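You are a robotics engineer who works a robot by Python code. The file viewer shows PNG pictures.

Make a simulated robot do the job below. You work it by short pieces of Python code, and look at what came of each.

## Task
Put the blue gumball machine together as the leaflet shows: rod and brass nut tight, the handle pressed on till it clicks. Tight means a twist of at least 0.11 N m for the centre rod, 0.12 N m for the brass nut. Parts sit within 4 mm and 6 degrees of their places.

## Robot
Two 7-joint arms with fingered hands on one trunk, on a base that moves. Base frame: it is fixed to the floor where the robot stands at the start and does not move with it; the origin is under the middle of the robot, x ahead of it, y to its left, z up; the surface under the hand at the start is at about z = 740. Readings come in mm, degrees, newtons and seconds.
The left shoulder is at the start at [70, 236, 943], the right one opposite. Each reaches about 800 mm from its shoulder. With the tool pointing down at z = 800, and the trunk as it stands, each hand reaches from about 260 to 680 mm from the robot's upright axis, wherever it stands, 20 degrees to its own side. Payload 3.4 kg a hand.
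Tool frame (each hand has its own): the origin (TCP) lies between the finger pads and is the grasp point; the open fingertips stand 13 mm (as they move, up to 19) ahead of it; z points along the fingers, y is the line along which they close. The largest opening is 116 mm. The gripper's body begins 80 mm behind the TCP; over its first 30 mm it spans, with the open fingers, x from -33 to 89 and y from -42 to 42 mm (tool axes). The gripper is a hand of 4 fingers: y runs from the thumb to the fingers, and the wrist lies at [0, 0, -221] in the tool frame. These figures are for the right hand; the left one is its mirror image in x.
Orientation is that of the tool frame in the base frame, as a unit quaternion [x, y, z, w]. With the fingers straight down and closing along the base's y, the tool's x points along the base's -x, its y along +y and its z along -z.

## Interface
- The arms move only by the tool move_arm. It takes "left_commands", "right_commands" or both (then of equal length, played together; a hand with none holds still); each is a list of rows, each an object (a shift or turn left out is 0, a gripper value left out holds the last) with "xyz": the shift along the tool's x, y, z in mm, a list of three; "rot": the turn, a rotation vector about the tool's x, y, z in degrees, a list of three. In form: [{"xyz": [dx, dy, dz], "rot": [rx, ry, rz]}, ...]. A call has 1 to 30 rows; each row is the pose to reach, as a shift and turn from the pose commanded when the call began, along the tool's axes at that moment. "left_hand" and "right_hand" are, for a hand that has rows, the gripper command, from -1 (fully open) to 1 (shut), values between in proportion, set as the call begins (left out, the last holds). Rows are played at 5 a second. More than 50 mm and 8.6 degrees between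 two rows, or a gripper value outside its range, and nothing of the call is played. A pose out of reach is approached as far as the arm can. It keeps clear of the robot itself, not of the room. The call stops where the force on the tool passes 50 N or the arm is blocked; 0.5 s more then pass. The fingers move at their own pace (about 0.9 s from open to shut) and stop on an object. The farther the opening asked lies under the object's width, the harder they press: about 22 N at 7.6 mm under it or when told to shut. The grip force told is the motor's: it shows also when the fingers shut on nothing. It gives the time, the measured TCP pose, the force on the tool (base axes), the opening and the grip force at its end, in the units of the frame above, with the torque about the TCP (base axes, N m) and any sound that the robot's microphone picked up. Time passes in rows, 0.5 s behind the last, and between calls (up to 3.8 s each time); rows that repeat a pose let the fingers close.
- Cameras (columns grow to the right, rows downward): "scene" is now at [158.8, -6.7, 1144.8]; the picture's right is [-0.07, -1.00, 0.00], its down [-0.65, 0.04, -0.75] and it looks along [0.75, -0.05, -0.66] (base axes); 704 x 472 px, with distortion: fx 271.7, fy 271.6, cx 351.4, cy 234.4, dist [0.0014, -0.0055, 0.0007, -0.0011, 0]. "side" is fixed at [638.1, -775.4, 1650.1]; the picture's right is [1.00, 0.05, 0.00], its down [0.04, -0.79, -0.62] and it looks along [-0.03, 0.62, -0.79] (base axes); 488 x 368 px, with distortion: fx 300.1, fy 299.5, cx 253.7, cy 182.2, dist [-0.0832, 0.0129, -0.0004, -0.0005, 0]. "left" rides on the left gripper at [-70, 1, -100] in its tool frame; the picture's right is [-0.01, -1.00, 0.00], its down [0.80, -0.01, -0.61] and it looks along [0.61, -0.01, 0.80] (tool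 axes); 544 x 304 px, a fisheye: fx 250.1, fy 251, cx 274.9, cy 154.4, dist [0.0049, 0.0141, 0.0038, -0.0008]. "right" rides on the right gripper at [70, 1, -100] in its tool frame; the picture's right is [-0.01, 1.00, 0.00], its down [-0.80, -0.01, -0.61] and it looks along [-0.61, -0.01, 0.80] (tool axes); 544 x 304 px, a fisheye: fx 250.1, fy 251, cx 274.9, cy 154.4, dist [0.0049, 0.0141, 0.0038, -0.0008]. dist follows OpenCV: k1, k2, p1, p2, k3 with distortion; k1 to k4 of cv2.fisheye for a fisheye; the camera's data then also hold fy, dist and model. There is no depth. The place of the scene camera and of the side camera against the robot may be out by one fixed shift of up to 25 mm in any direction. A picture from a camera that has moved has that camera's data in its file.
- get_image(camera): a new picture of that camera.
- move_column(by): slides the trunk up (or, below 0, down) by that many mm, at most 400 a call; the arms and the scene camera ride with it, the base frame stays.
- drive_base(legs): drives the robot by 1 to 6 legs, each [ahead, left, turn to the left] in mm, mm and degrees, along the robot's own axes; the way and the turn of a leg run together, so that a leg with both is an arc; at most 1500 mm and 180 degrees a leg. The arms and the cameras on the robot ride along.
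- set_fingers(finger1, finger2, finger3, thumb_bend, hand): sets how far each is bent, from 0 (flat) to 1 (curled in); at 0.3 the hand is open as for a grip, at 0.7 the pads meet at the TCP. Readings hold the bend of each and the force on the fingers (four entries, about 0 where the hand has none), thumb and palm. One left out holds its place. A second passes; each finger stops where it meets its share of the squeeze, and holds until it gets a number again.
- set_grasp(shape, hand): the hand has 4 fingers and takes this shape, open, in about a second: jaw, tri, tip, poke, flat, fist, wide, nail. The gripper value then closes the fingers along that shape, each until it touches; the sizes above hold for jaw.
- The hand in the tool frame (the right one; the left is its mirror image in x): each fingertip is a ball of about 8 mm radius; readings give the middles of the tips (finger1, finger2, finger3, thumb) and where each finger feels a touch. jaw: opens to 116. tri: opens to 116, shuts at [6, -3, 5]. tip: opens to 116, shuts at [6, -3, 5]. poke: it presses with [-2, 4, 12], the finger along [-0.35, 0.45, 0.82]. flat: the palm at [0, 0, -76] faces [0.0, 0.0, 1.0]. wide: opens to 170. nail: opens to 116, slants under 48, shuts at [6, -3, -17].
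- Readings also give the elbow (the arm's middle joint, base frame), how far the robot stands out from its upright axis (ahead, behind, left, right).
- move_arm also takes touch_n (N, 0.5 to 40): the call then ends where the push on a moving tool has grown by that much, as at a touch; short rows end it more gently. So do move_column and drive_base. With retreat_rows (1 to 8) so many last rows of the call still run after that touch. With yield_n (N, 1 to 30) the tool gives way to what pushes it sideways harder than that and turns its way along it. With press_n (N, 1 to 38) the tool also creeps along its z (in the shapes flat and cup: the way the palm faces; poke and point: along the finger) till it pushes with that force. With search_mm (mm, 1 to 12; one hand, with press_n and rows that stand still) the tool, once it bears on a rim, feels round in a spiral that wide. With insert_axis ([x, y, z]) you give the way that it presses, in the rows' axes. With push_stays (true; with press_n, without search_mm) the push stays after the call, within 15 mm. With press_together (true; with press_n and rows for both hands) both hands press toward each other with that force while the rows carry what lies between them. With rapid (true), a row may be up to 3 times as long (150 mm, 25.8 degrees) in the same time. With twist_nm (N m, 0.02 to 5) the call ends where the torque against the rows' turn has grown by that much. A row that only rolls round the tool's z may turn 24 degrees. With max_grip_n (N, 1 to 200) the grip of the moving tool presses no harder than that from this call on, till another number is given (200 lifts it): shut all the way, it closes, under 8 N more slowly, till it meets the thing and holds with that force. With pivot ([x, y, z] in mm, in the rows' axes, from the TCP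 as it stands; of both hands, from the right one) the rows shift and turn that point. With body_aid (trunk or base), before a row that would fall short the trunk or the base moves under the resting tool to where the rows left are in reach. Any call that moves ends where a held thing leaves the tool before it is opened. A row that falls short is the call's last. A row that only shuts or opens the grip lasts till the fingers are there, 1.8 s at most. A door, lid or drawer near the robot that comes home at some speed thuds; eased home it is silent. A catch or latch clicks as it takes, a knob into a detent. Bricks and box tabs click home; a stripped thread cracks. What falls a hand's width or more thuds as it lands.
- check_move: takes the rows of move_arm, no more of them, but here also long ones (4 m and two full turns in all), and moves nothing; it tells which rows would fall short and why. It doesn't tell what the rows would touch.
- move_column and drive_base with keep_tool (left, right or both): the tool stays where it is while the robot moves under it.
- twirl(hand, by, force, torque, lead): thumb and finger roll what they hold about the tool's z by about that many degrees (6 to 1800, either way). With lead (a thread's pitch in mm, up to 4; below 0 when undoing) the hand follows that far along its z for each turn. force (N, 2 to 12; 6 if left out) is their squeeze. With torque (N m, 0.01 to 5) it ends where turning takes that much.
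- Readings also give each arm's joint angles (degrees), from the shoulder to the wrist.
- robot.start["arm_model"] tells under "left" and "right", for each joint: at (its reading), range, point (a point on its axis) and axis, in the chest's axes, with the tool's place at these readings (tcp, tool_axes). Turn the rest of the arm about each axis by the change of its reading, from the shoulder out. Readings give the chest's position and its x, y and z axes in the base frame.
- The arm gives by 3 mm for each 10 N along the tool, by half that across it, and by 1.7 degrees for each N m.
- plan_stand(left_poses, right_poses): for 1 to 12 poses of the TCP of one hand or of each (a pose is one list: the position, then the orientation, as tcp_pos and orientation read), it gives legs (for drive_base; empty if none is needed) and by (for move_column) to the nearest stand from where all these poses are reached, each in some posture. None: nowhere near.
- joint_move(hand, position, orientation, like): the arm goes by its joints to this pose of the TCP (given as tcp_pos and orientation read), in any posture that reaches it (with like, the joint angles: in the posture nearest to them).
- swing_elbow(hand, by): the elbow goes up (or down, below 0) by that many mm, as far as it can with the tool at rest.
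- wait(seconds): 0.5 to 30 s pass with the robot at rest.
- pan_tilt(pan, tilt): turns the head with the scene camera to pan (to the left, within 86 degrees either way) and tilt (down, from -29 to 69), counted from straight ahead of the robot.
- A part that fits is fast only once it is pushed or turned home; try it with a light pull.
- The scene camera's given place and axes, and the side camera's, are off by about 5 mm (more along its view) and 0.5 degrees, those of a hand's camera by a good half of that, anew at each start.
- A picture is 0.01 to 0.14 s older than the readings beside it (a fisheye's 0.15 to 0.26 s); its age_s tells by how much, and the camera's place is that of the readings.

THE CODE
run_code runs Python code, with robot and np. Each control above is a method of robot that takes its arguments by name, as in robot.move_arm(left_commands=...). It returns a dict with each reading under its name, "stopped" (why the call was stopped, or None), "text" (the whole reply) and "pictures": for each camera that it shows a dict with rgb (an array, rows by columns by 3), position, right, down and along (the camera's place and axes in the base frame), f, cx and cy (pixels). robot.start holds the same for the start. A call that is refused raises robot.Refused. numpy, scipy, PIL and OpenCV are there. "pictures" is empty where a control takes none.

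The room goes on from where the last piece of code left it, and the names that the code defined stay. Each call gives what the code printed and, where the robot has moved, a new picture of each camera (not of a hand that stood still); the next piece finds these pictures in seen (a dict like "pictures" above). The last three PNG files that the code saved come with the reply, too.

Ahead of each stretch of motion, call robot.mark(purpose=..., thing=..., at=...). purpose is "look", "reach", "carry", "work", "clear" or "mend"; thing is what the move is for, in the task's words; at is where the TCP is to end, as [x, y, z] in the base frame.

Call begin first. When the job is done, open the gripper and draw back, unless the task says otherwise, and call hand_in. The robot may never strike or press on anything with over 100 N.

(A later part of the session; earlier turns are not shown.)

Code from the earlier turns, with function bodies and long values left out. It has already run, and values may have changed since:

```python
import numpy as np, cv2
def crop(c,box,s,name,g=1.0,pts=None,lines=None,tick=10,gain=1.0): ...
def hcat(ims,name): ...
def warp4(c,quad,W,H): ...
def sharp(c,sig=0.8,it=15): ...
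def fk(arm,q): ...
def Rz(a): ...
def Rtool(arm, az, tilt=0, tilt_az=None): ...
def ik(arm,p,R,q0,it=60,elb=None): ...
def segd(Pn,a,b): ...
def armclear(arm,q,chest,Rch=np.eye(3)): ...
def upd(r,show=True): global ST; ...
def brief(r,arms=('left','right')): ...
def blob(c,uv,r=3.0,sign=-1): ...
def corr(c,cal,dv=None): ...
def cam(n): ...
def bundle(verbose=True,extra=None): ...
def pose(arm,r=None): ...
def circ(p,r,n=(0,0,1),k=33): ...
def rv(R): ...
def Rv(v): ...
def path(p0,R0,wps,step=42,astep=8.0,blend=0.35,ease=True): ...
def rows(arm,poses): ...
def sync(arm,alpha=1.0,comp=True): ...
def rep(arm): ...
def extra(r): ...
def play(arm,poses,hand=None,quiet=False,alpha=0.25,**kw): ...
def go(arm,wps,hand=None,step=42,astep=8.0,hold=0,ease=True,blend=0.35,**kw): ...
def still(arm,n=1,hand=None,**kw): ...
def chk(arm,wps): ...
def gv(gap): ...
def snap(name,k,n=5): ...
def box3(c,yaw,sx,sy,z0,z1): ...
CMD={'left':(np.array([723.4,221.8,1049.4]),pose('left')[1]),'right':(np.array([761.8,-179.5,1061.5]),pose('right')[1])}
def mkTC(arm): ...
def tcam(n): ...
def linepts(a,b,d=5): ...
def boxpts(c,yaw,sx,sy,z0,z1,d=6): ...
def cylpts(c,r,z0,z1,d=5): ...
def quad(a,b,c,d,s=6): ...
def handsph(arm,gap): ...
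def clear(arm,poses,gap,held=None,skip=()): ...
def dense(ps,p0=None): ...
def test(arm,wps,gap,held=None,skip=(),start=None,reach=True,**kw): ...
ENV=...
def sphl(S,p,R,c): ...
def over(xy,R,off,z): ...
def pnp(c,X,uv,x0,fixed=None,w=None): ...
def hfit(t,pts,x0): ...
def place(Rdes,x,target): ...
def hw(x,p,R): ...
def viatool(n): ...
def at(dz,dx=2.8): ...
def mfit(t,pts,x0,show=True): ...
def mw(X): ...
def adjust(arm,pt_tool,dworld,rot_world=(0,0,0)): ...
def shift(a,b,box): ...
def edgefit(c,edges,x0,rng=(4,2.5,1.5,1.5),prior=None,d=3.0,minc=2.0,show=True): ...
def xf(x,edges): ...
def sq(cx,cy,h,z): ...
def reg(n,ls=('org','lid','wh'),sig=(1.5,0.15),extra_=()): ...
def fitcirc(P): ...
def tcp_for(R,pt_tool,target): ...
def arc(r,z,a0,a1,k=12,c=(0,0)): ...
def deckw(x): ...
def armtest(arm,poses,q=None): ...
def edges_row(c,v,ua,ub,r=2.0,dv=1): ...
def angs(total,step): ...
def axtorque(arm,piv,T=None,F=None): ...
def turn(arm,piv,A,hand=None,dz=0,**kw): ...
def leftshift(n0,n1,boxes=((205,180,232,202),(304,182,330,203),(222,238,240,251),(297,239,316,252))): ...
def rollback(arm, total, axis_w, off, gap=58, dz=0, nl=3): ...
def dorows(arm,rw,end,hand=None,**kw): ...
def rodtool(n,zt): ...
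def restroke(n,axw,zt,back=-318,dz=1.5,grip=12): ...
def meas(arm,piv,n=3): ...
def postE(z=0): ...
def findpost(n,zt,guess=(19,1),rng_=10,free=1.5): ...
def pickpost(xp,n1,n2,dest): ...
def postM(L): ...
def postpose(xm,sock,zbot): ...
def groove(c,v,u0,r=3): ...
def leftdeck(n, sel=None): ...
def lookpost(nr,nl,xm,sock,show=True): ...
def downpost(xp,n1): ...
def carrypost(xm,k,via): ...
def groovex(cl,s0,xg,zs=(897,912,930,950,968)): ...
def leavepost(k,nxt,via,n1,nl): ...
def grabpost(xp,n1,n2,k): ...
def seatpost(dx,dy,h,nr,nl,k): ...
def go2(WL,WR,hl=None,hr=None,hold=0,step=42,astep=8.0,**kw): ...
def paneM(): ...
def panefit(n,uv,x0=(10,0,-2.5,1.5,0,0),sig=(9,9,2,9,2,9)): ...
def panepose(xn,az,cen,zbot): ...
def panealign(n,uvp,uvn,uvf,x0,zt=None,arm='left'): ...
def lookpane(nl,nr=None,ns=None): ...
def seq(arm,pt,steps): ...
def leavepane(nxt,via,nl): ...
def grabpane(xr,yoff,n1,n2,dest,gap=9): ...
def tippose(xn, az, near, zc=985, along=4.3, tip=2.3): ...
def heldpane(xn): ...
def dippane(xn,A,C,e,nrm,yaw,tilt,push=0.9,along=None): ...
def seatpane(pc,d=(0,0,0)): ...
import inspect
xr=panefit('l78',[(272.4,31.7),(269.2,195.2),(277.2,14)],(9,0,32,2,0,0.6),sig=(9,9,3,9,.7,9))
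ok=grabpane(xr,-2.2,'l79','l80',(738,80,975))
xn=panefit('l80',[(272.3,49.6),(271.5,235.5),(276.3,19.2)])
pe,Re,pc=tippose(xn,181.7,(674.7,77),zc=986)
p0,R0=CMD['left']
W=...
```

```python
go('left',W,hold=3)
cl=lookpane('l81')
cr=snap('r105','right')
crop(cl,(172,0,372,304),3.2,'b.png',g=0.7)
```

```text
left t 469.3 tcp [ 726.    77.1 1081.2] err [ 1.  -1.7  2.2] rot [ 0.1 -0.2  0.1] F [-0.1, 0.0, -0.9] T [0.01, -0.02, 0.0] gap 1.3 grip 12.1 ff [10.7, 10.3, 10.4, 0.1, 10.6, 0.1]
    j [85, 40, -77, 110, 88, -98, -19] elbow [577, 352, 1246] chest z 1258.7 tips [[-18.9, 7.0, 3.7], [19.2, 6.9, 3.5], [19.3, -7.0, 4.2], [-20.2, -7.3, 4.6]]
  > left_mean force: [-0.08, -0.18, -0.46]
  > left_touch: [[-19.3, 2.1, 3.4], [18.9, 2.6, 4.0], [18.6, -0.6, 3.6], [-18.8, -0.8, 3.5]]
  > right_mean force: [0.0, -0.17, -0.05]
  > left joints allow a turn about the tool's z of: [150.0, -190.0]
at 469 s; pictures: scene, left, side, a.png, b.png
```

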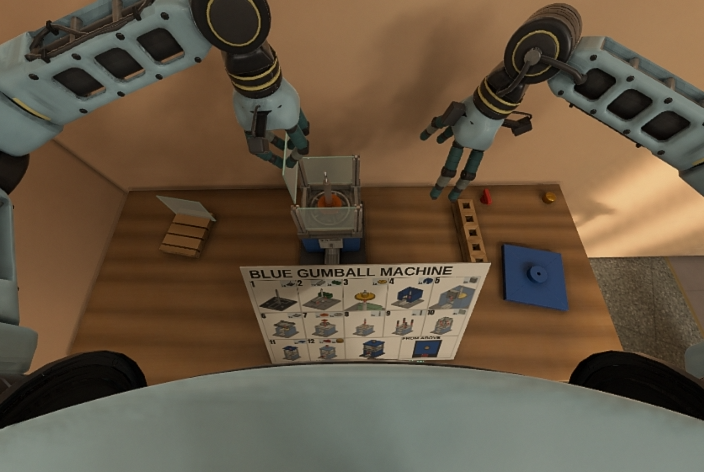

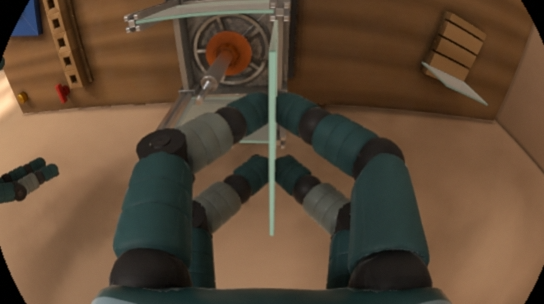

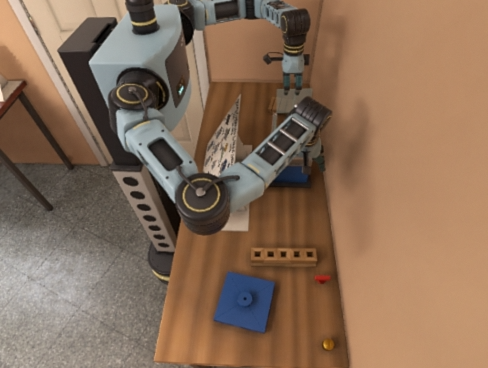

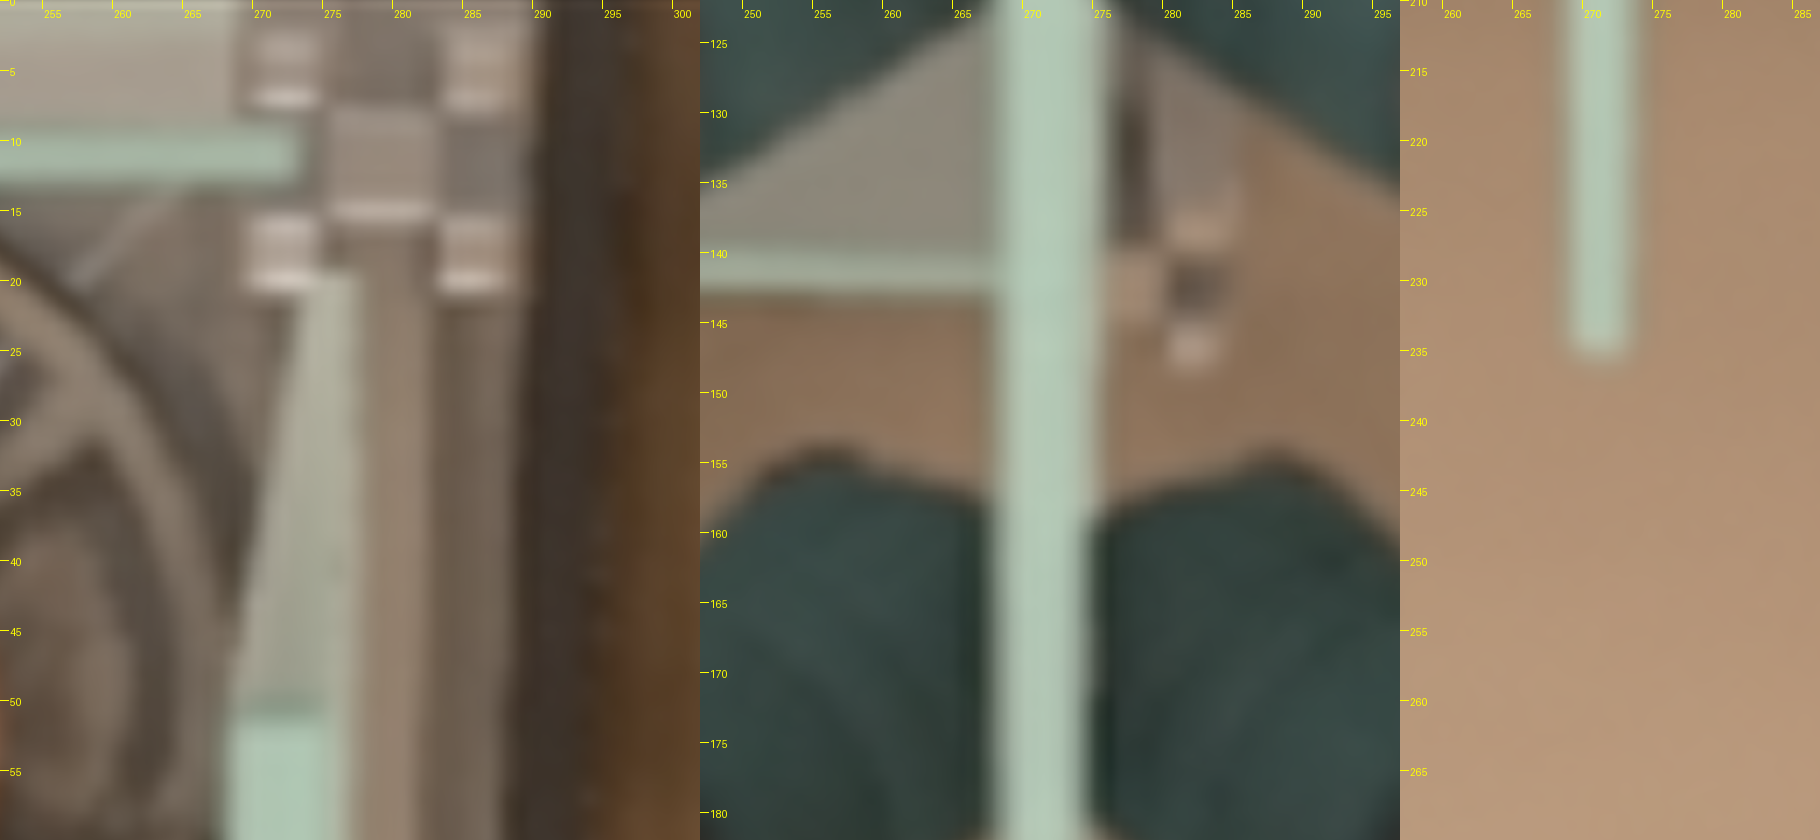

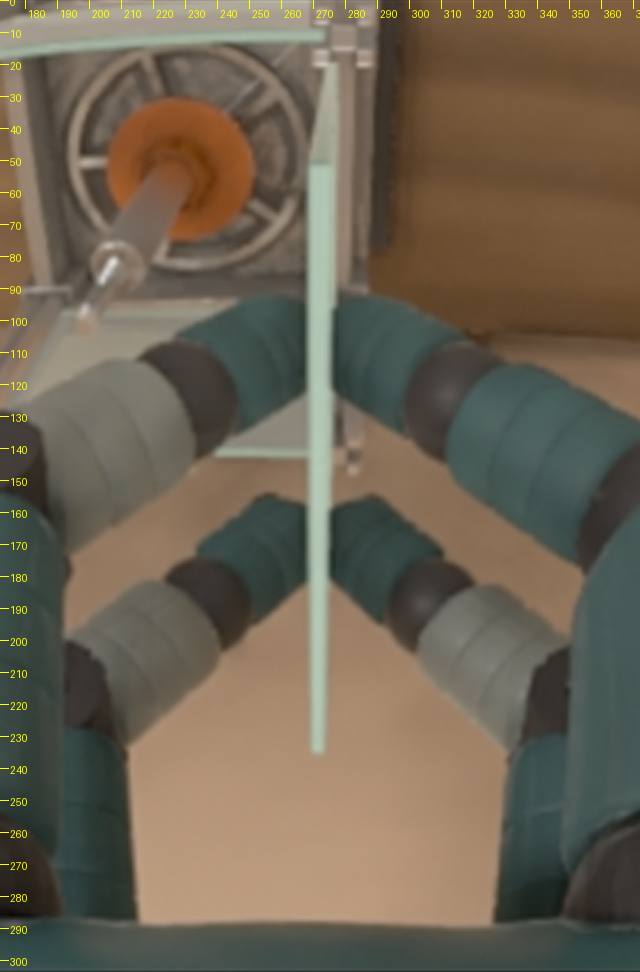

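```python
xn,A,C,e,nrm,yaw,tilt=panealign('l81',[(272.0,49.6),(271.4,235.4),(275.6,19.2)],(279.2,11.6),(277.2,142.2),xn)
```

```text
pane [ 8.81  0.45 -3.81  0.78 -0.27 -0.1 ] [-0. -0.  0.  0.  0. -0.]
posts [[675.8, 77.3, 978.0], [800.1, 81.5, 978.0]] spacing 124.4
corners [[680.3, 74.9, 988.0], [797.1, 78.7, 993.0], [676.2, 75.1, 1082.9], [793.0, 78.9, 1087.9]]
near along from post centre 4.4 across -2.5 above 10.0
far along from post centre -3.1 across -2.7 above 15.0
yaw fix 0.12 tilt fix [ 0.1   2.47 -0.  ]
at 469 s; pictures: none, as the robot has not moved
```

```python
r,pc=dippane(xn,A,C,e,nrm,yaw,tilt)
cl=lookpane('l82');cr=snap('r106','right')
crop(cr,(172,60,372,260),4,'b.png',g=0.7)
p,R=pose('left');print(p+R@pc, r['stopped'])
```

```text
left t 472.2 tcp [ 726.7   79.9 1048.1] err [-1.  -0.8 -0.1] rot [-0.1  0.  -0. ] F [0.1, -0.2, 0.4] T [-0.01, 0.0, 0.03] gap 0.5 grip 12.4 ff [10.1, 11.0, 10.7, 0.1, 10.2, 0.0]
    j [82, 40, -79, 108, 86, -96, -21] elbow [578, 352, 1234] chest z 1258.7 tips [[-18.9, 7.0, 3.7], [19.2, 6.9, 3.5], [19.3, -7.0, 4.2], [-17.5, -7.8, 3.7]]
  > left_touch: [[-18.8, 1.9, 3.6], [18.4, 2.0, 4.6], [19.3, -1.2, 4.3], [-17.6, -0.7, 3.7]]
  > left joints allow a turn about the tool's z of: [150.0, -190.0]
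[676.77  77.68 957.1 ] None
at 472 s; pictures: scene, left, side, a.png, b.png
```

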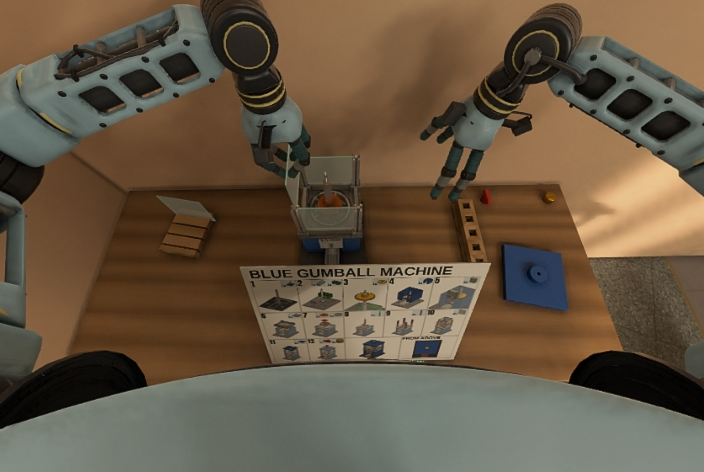

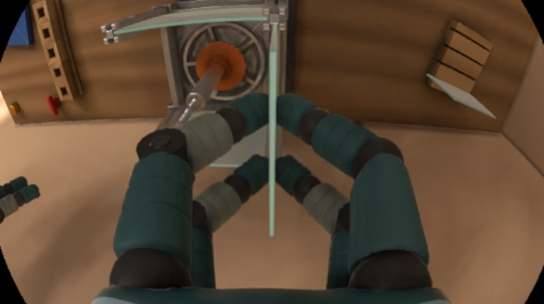

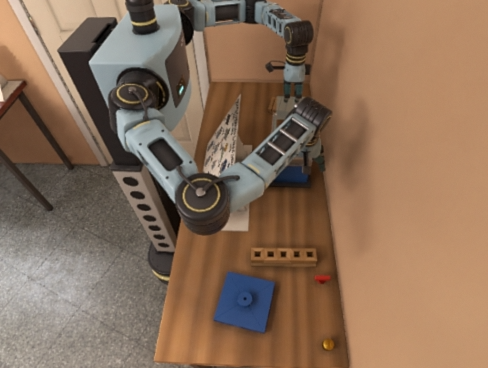

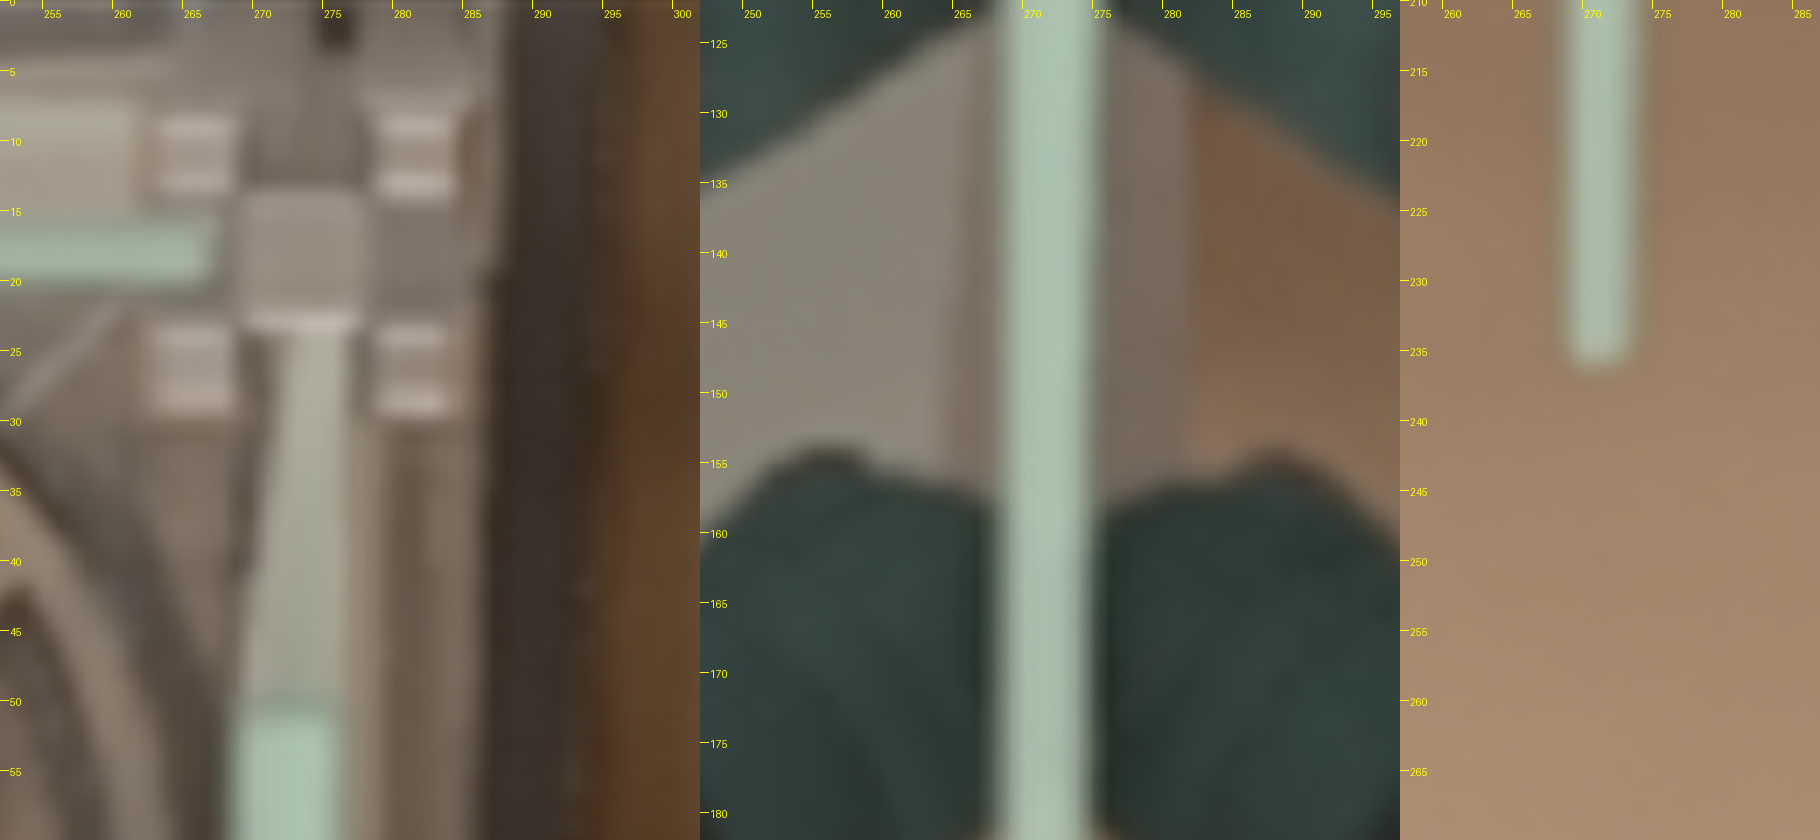

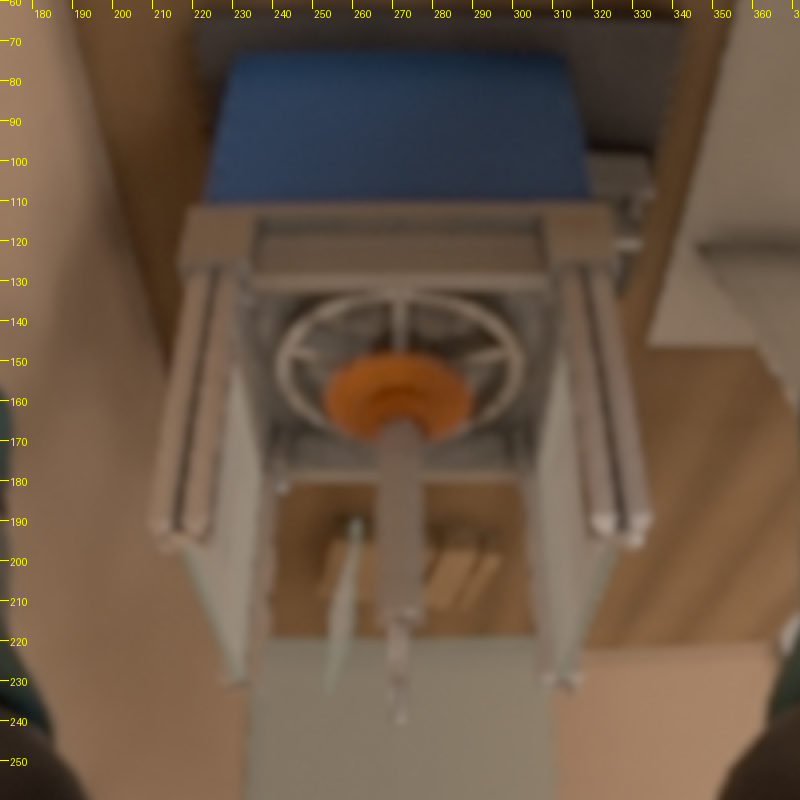

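```python
p,R=pose('left')
robot.mark(purpose="carry", thing="pane", at=[float(p[0]),float(p[1]),972.0])
zb=seatpane(pc)
cr=snap('r107','right');cl=snap('l83','left')
hcat([crop(cr,(172,60,372,260),4,None,g=0.7),crop(cl,(172,0,372,280),2.86,None,g=0.7)],'a.png')
```

```text
left t 476.3 tcp [726.7  80.9 973.6] err [-0.8  0.4 10.4] rot [-0.1  0.   0.1] F [-0.4, 0.6, 0.1] T [0.0, 0.0, 0.0] gap 0.4 grip 12.2 ff [10.8, 11.4, 11.3, 0.1, 10.8, 0.0]
    j [75, 39, -84, 106, 78, -88, -22] elbow [572, 352, 1205] chest z 1260.4 tips [[-18.9, 7.0, 3.7], [19.2, 6.9, 3.5], [19.3, -7.0, 4.2], [-17.5, -7.8, 3.7]]
STOPPED: stopped in row 18 (left hand): the force on the tool changed by as much as was asked; the commanded pose now lies on the row's line, as far along as the tool got
  > left_touch: [[-19.0, 1.6, 4.2], [19.2, 2.1, 3.9], [19.0, -0.9, 4.1], [-18.1, -0.6, 4.2]]
  > left joints allow a turn about the tool's z of: [150.0, -200.0]
bottom [676.8  78.6 882.6]
at 476 s; pictures: scene, left, side, a.png
```

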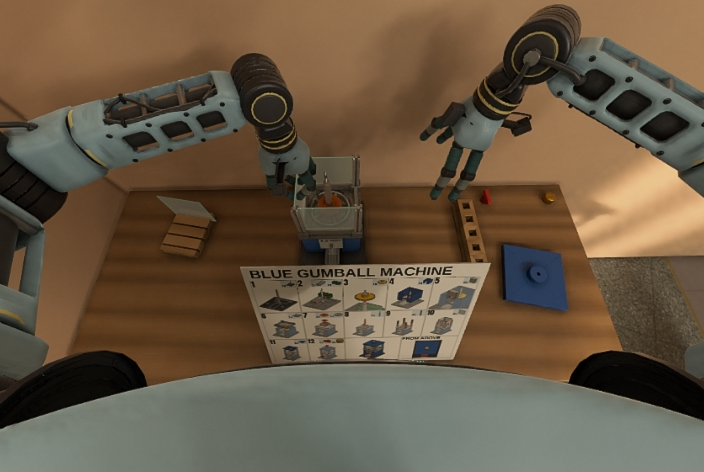

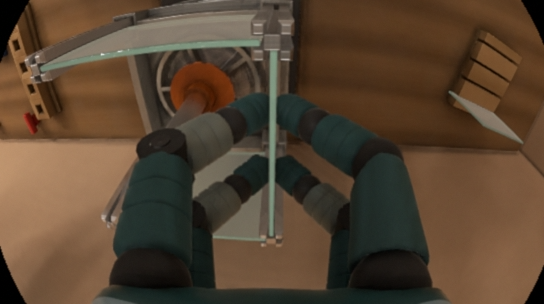

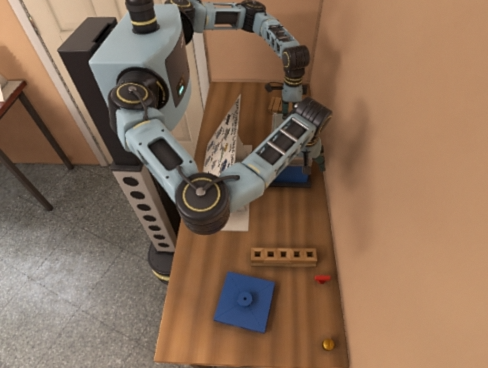

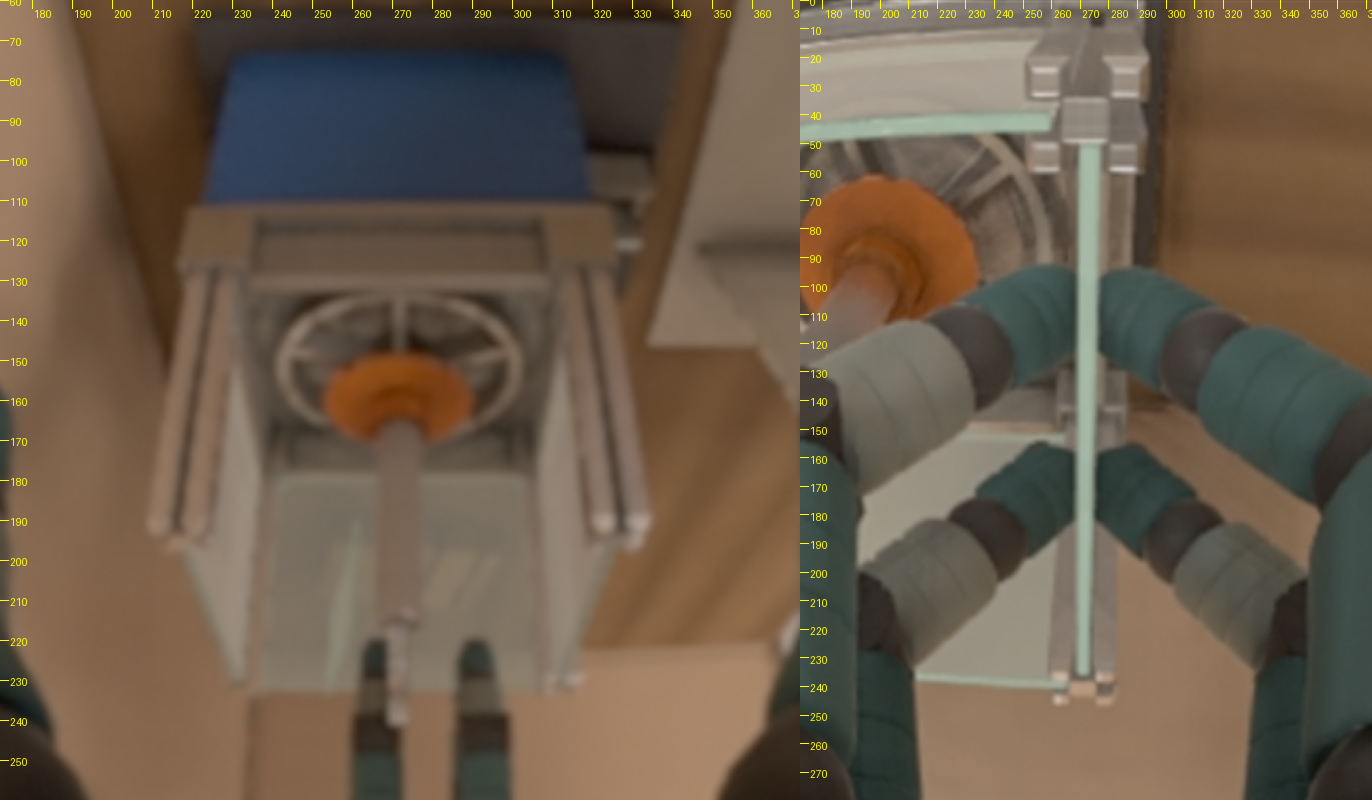

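```python
print(ENV['mp0'].shape, ENV['mp0'][:2], ENV['pane3'].min(0),ENV['pane3'].max(0))
mp2=quad(np.array([678,78.5,881.]),np.array([795,82,881.]),np.array([795,82,976.]),np.array([678,78.5,976.]))
via=[(np.array([732,150,1020.]),Rtool('left',198)),(np.array([750,280,975.]),Rtool('left',235))]
leavepane(3,via,'l84')
ENV['mp2']=mp2
```

```text
(1612, 3) [[676.84 -42.02 880.  ]
 [676.84 -42.02 883.84]] [758.67 356.45 760.  ] [780.33 472.55 840.  ]
  > left_mean force: [0.04, -0.07, 0.38]
  > right_mean force: [0.38, -0.03, 0.01]
  > left joints allow a turn about the tool's z of: [150.0, -200.0]
  > left joints allow a turn about the tool's z of: [150.0, -200.0]
clearance 27 rows {'spindle': (19, 0, [19.0, 35.0, -15.0]), 'sp1': (24, 0, [-19.0, -15.0, 5.0]), 'pane3': (24, 26, [19.0, -15.0, 5.0]), 'mp0': (30, 0, [-19.0, 15.0, 5.0])}
shoulder-wrist 383 493
left t 482.4 tcp [768.4 405.8 875.5] err [-0.   1.4  0.5] rot [ 0.1 -0.1 -0.1] F [-0.1, 0.1, 0.2] T [-0.01, -0.01, -0.01] gap 14.5 grip 0.0 ff [0.0, 0.0, 0.0, 0.1, 0.0, 0.0]
    j [61, 65, -80, 76, 82, -72, 2] elbow [476, 434, 1198] chest z 1261.6 tips [[-18.8, 15.9, 5.6], [18.9, 14.7, 5.0], [18.3, -15.9, 5.1], [-16.5, -15.1, 4.3]]
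  > left_mean force: [-0.01, 0.12, -0.09]
  > right_mean force: [0.06, -0.29, -0.04]
  > left joints allow a turn about the tool's z of: [170.0, -170.0]
at 482 s; pictures: scene, left, side, a.png
```

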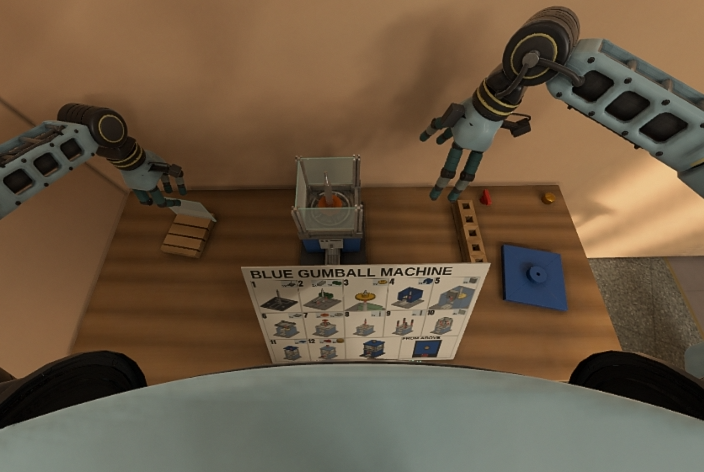

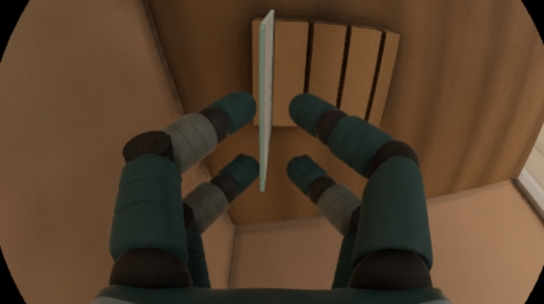

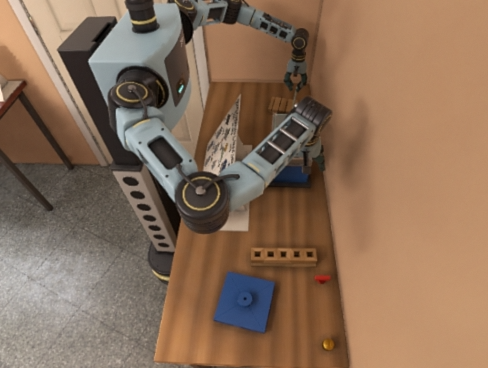

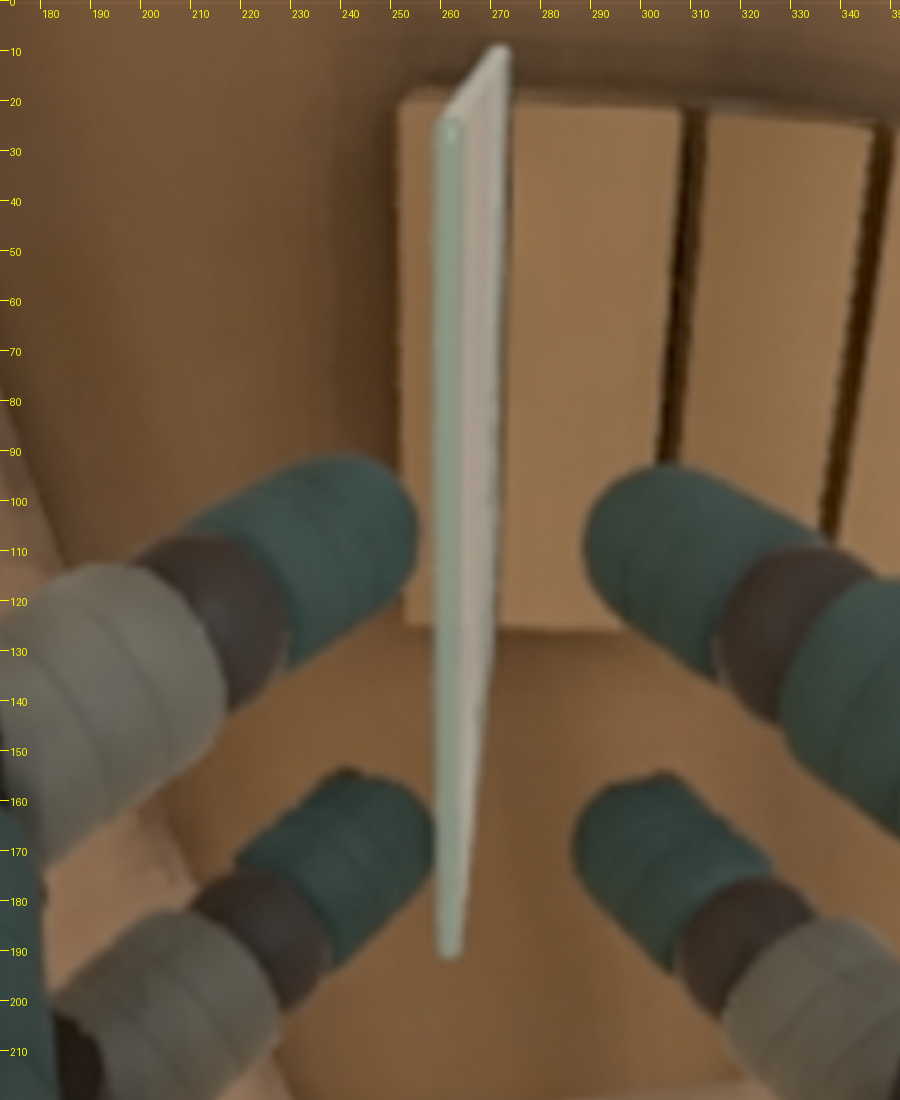

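```python
xr=panefit('l84',[(262,23.5),(261.8,191.6),(272,8.8)],(9,0,32,2,0,0.6),sig=(9,9,3,9,.7,9))
p0,R0=CMD['left']
robot.mark(purpose="reach", thing="pane", at=[float(p0[0]+5),float(p0[1]),840.0])
ok=grabpane(xr,-1.8,'l85','l86',(728,-44,975),gap=12)
print(ok)
```

```text
pane [ 3.6   7.01 31.72  2.21 -0.18  0.93] [ 0. -0.  0. -0. -0.  0.]
  > left joints allow a turn about the tool's z of: [170.0, -170.0]
left t 484.3 tcp [773.2 396.2 841. ] err [ 0.8 -1.5  0.1] rot [-0.1 -0.1 -0. ] F [-0.2, 0.8, -0.4] T [0.0, -0.03, -0.02] gap 11.4 grip 0.0 ff [0.1, 0.0, 0.0, 0.0, 0.1, 0.0]
    j [60, 60, -83, 71, 82, -67, 2] elbow [492, 420, 1188] chest z 1261.8 tips [[-19.0, 13.8, 3.7], [19.0, 14.4, 4.1], [19.2, -14.2, 4.7], [-18.5, -14.3, 5.4]]
  > left joints allow a turn about the tool's z of: [170.0, -170.0]
left t 486.1 tcp [773.4 396.2 840.8] err [ 0.8 -1.1 -0.1] rot [-0.1 -0.  -0. ] F [-0.1, -0.5, 0.1] T [-0.03, 0.05, 0.0] gap 0.6 grip 11.8 ff [10.6, 11.0, 10.8, 0.0, 10.8, 0.1]
    j [60, 60, -83, 71, 82, -67, 2] elbow [492, 420, 1188] chest z 1261.8 tips [[-19.1, 6.4, 3.9], [19.2, 6.4, 3.9], [19.2, -5.8, 3.9], [-18.5, -6.4, 4.2]]
  > left_mean force: [0.04, -0.03, 0.21]
  > left_touch: [[-19.2, 2.1, 3.9], [19.4, 1.9, 3.9], [18.8, -1.0, 3.9], [-17.4, -0.9, 3.5]]
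  > right_mean force: [0.26, 0.03, -0.02]
  > left joints allow a turn about the tool's z of: [170.0, -170.0]
left t 487.6 tcp [771.6 397.7 878.1] err [-1.2  0.7 -1.8] rot [ 0.  -0.1 -0. ] F [-0.3, 0.1, -1.2] T [-0.02, 0.01, 0.0] gap 0.6 grip 11.9 ff [10.8, 11.0, 10.9, 0.0, 10.7, 0.1]
    j [63, 64, -81, 76, 82, -72, 3] elbow [481, 429, 1202] chest z 1261.8 tips [[-19.1, 6.4, 3.9], [19.2, 6.4, 3.9], [19.2, -5.8, 3.9], [-18.5, -6.4, 4.2]]
  > left_touch: [[-19.3, 1.9, 3.9], [18.9, 2.1, 3.4], [19.3, -0.4, 3.6], [-17.7, -1.4, 4.0]]
  > left joints allow a turn about the tool's z of: [170.0, -170.0]
True
at 488 s; pictures: scene, left, side, a.png
```

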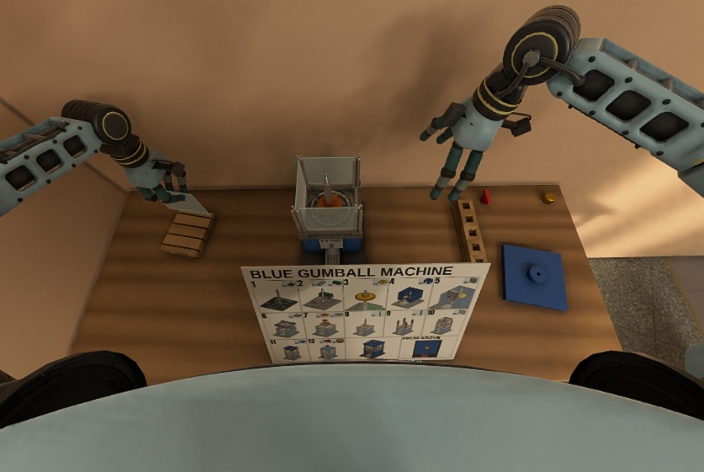

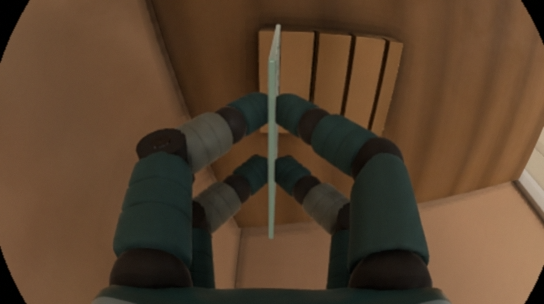

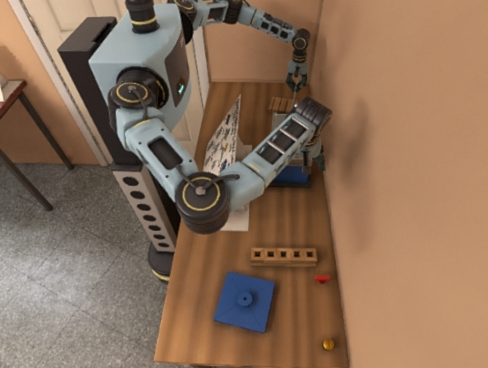

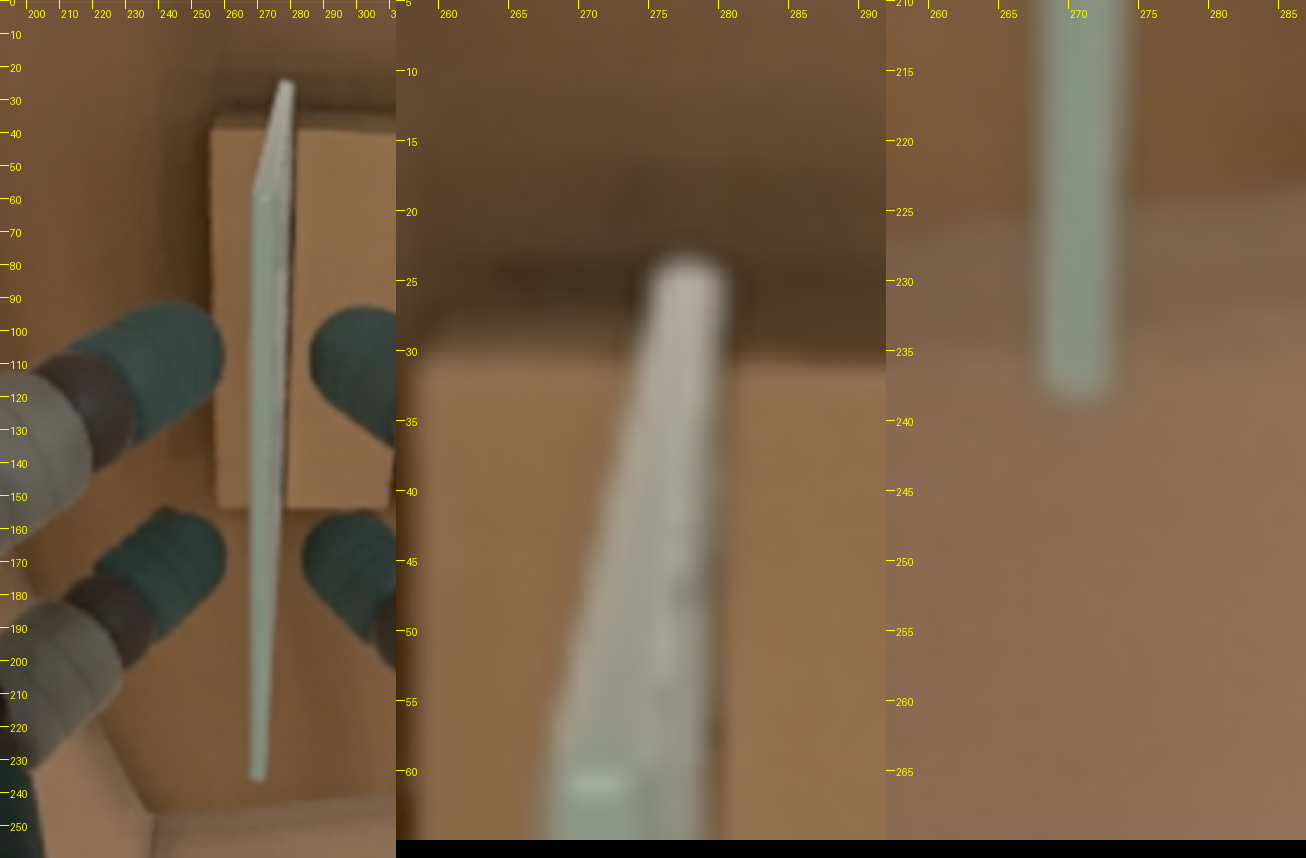

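```python
xn=panefit('l86',[(271.7,59.5),(270.7,238.7),(277.8,23.3)])
ENV.pop('pane3')
pe,Re,pc=tippose(xn,181.7,(678.6,-46.0),zc=986)
print(pe,Re.round(2),pc)
W=[(np.array([755,340,1000.]),Rtool('left',248)),(np.array([735,200,1105.]),Rtool('left',212)),(np.array([727,60,1122.]),Re),(np.array([727,-8,1120.]),Re),(pe+[0,3,18],Re),(pe,Re)]
print(test('left',W,3,held=heldpane(xn)))
print(armtest('left',W))
print(ENV['spindle'].max(0))
```

```text
pane [12.43  0.71 -4.48  1.8  -0.68  0.1 ] [-0. -0.  0. -0. -0.  0.]
[ 725.32  -44.07 1078.13] [[ 1.    0.03  0.05]
 [ 0.03 -1.   -0.03]
 [ 0.05  0.03 -1.  ]] [-47.19  -2.37  89.77]
clearance 33 rows {'spindle': (21, 26, 'held'), 'sp2': (13, 32, 'held'), 'sp3': (8, 32, 'held'), 'mp0': (11, 32, 'held'), 'mp1': (15, 32, 'held')}
shoulder-wrist 386 483
every row is in reach
left 
None
min 5 (211, np.float64(0.0), [621.0, 248.0, 1248.0], [86, 17, -79, 95, 84, -98, -11])
end (211, np.float64(0.0), [621.0, 248.0, 1248.0], [86, 17, -79, 95, 84, -98, -11])
[ 85.89  16.6  -79.11  95.    84.26 -97.67 -11.11]
[ 766.17   46.3  1010.  ]
at 488 s; pictures: scene, side
```

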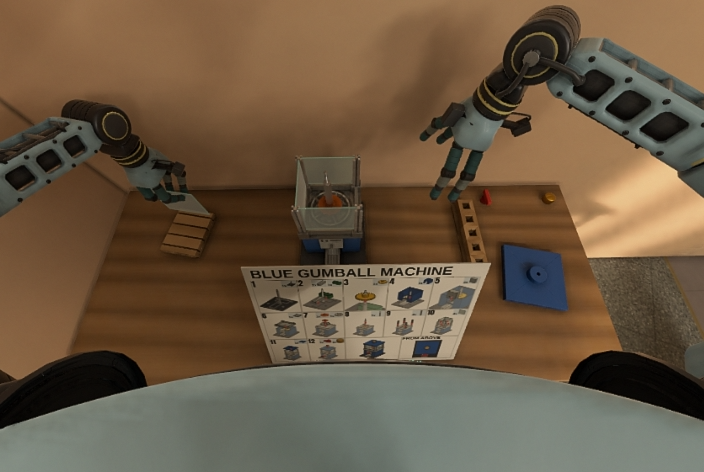

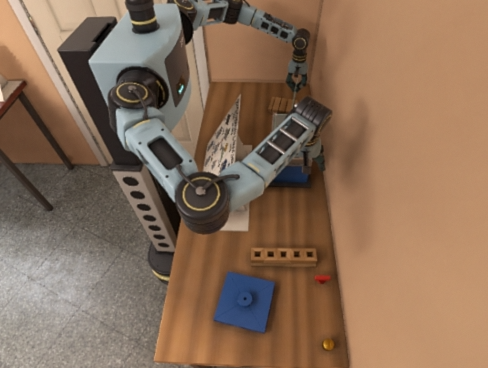

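```python
go('left',W,hold=3)
cl=lookpane('l87')
cr=snap('r108','right')
crop(cr,(172,60,372,260),4,'b.png',g=0.7)
```

```text
left t 492.3 tcp [ 724.3  -43.2 1077.9] err [-1.   0.9 -0.2] rot [0.2 0.  0.1] F [0.1, 0.4, 0.3] T [0.02, -0.02, 0.01] gap 0.7 grip 12.2 ff [10.5, 10.7, 10.6, 0.0, 10.4, 0.0]
    j [87, 17, -80, 96, 85, -98, -10] elbow [621, 248, 1248] chest z 1262.1 tips [[-19.1, 6.4, 3.9], [19.2, 6.4, 3.9], [19.2, -5.8, 3.9], [-18.5, -6.4, 4.2]]
  > left_mean force: [0.21, 0.05, -0.7]
  > left_touch: [[-19.4, 1.2, 4.6], [18.5, 2.6, 4.2], [19.4, -1.0, 3.7], [-17.8, -0.2, 3.8]]
  > right_mean force: [0.05, -0.27, 0.16]
  > left joints allow a turn about the tool's z of: [160.0, -180.0]
at 492 s; pictures: scene, left, side, a.png, b.png
```

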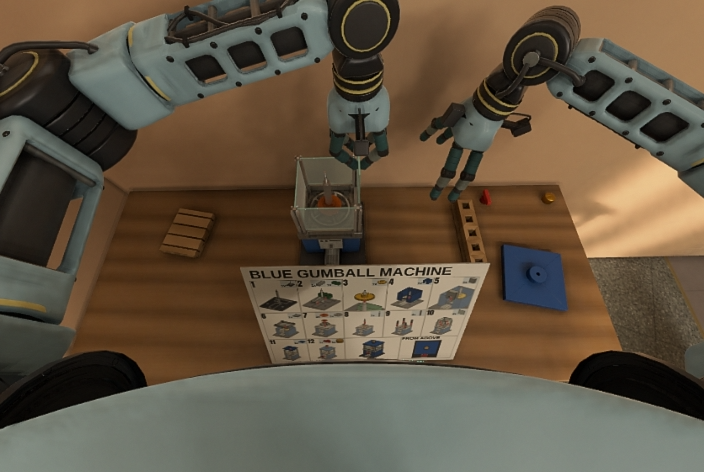

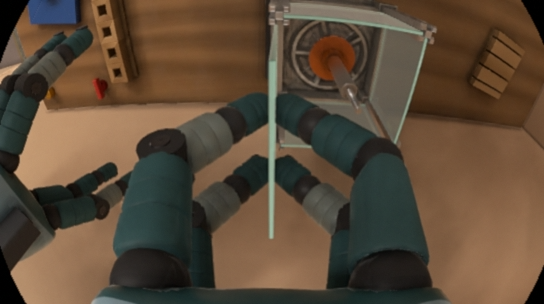

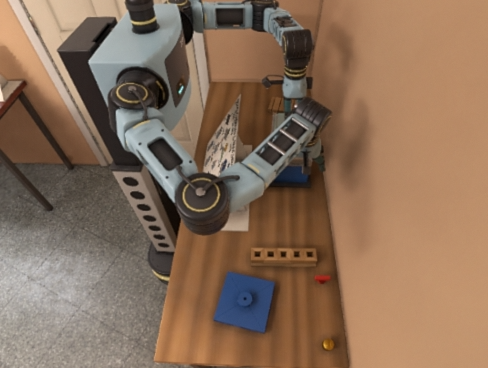

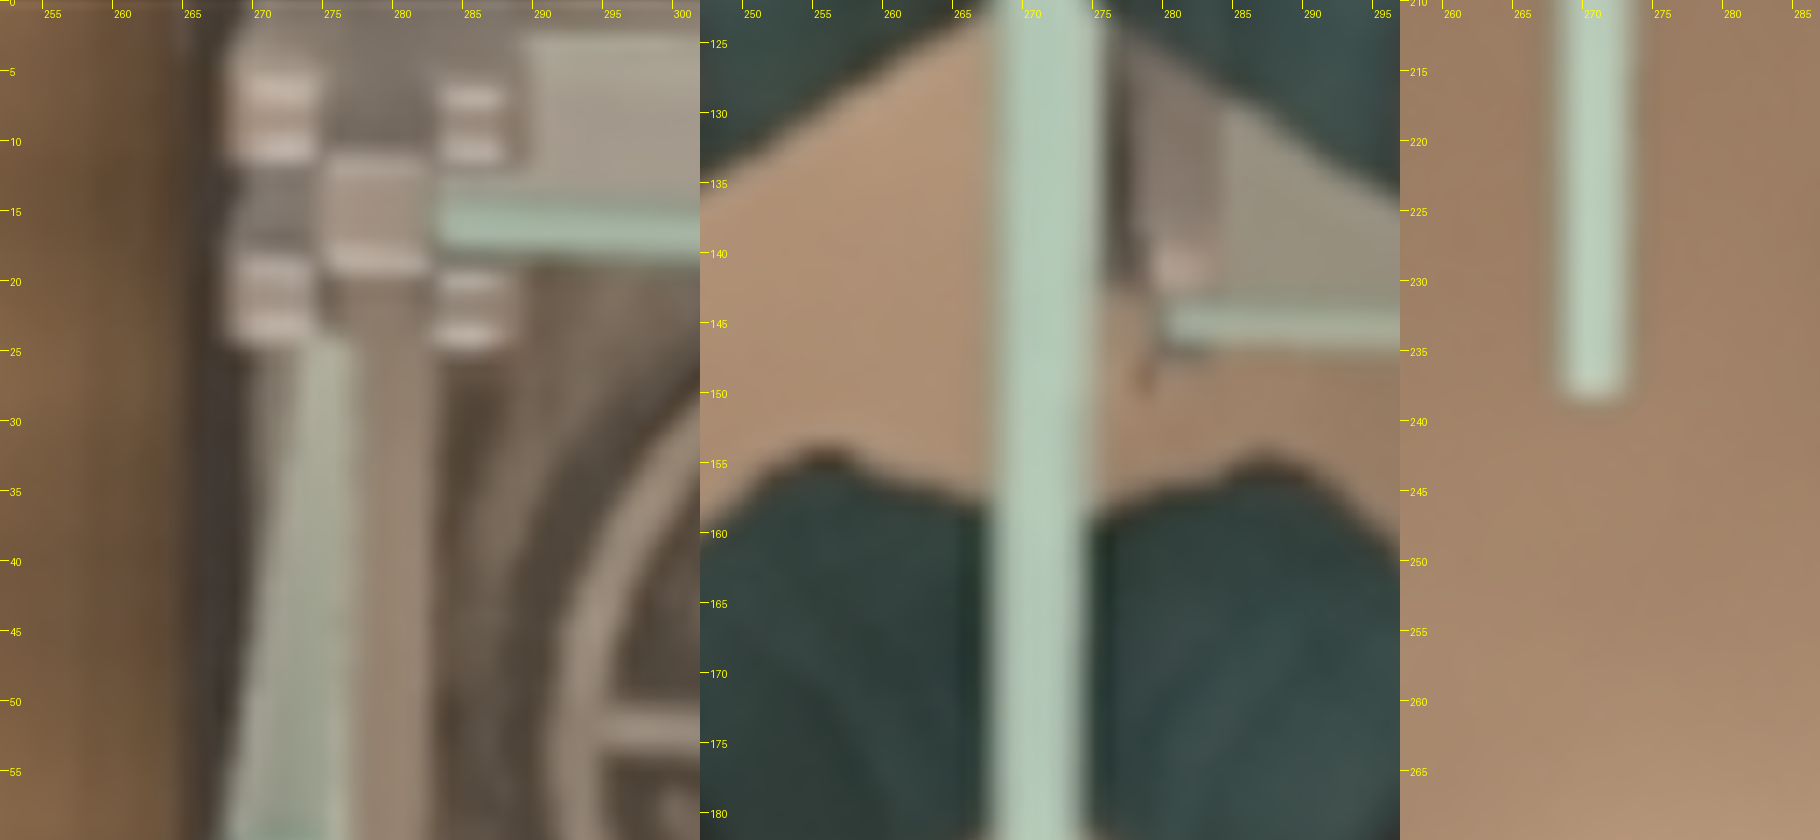

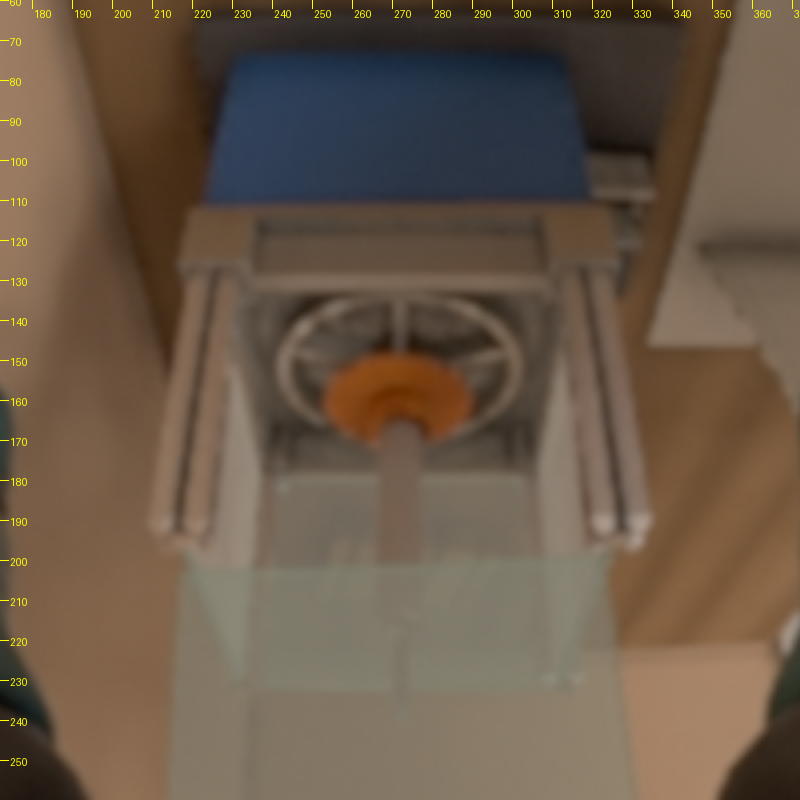

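```python
xn,A,C,e,nrm,yaw,tilt=panealign('l87',[(271.6,59.2),(270.8,238.6),(275.2,23.9)],(278.7,15.2),(276.3,145.3),xn)
```

```text
pane [12.51  0.7  -4.08  0.7  -0.39  0.03] [-0.  0. -0.  0.  0. -0.]
posts [[676.9, -44.6, 978.0], [800.4, -40.6, 978.0]] spacing 123.6
corners [[682.5, -46.7, 985.1], [799.3, -42.9, 990.4], [678.2, -45.3, 1080.0], [795.0, -41.5, 1085.3]]
near along from post centre 5.5 across -2.3 above 7.1
far along from post centre -1.2 across -2.3 above 12.4
yaw fix -0.01 tilt fix [ 0.87  2.59 -0.  ]
at 492 s; pictures: none, as the robot has not moved
```

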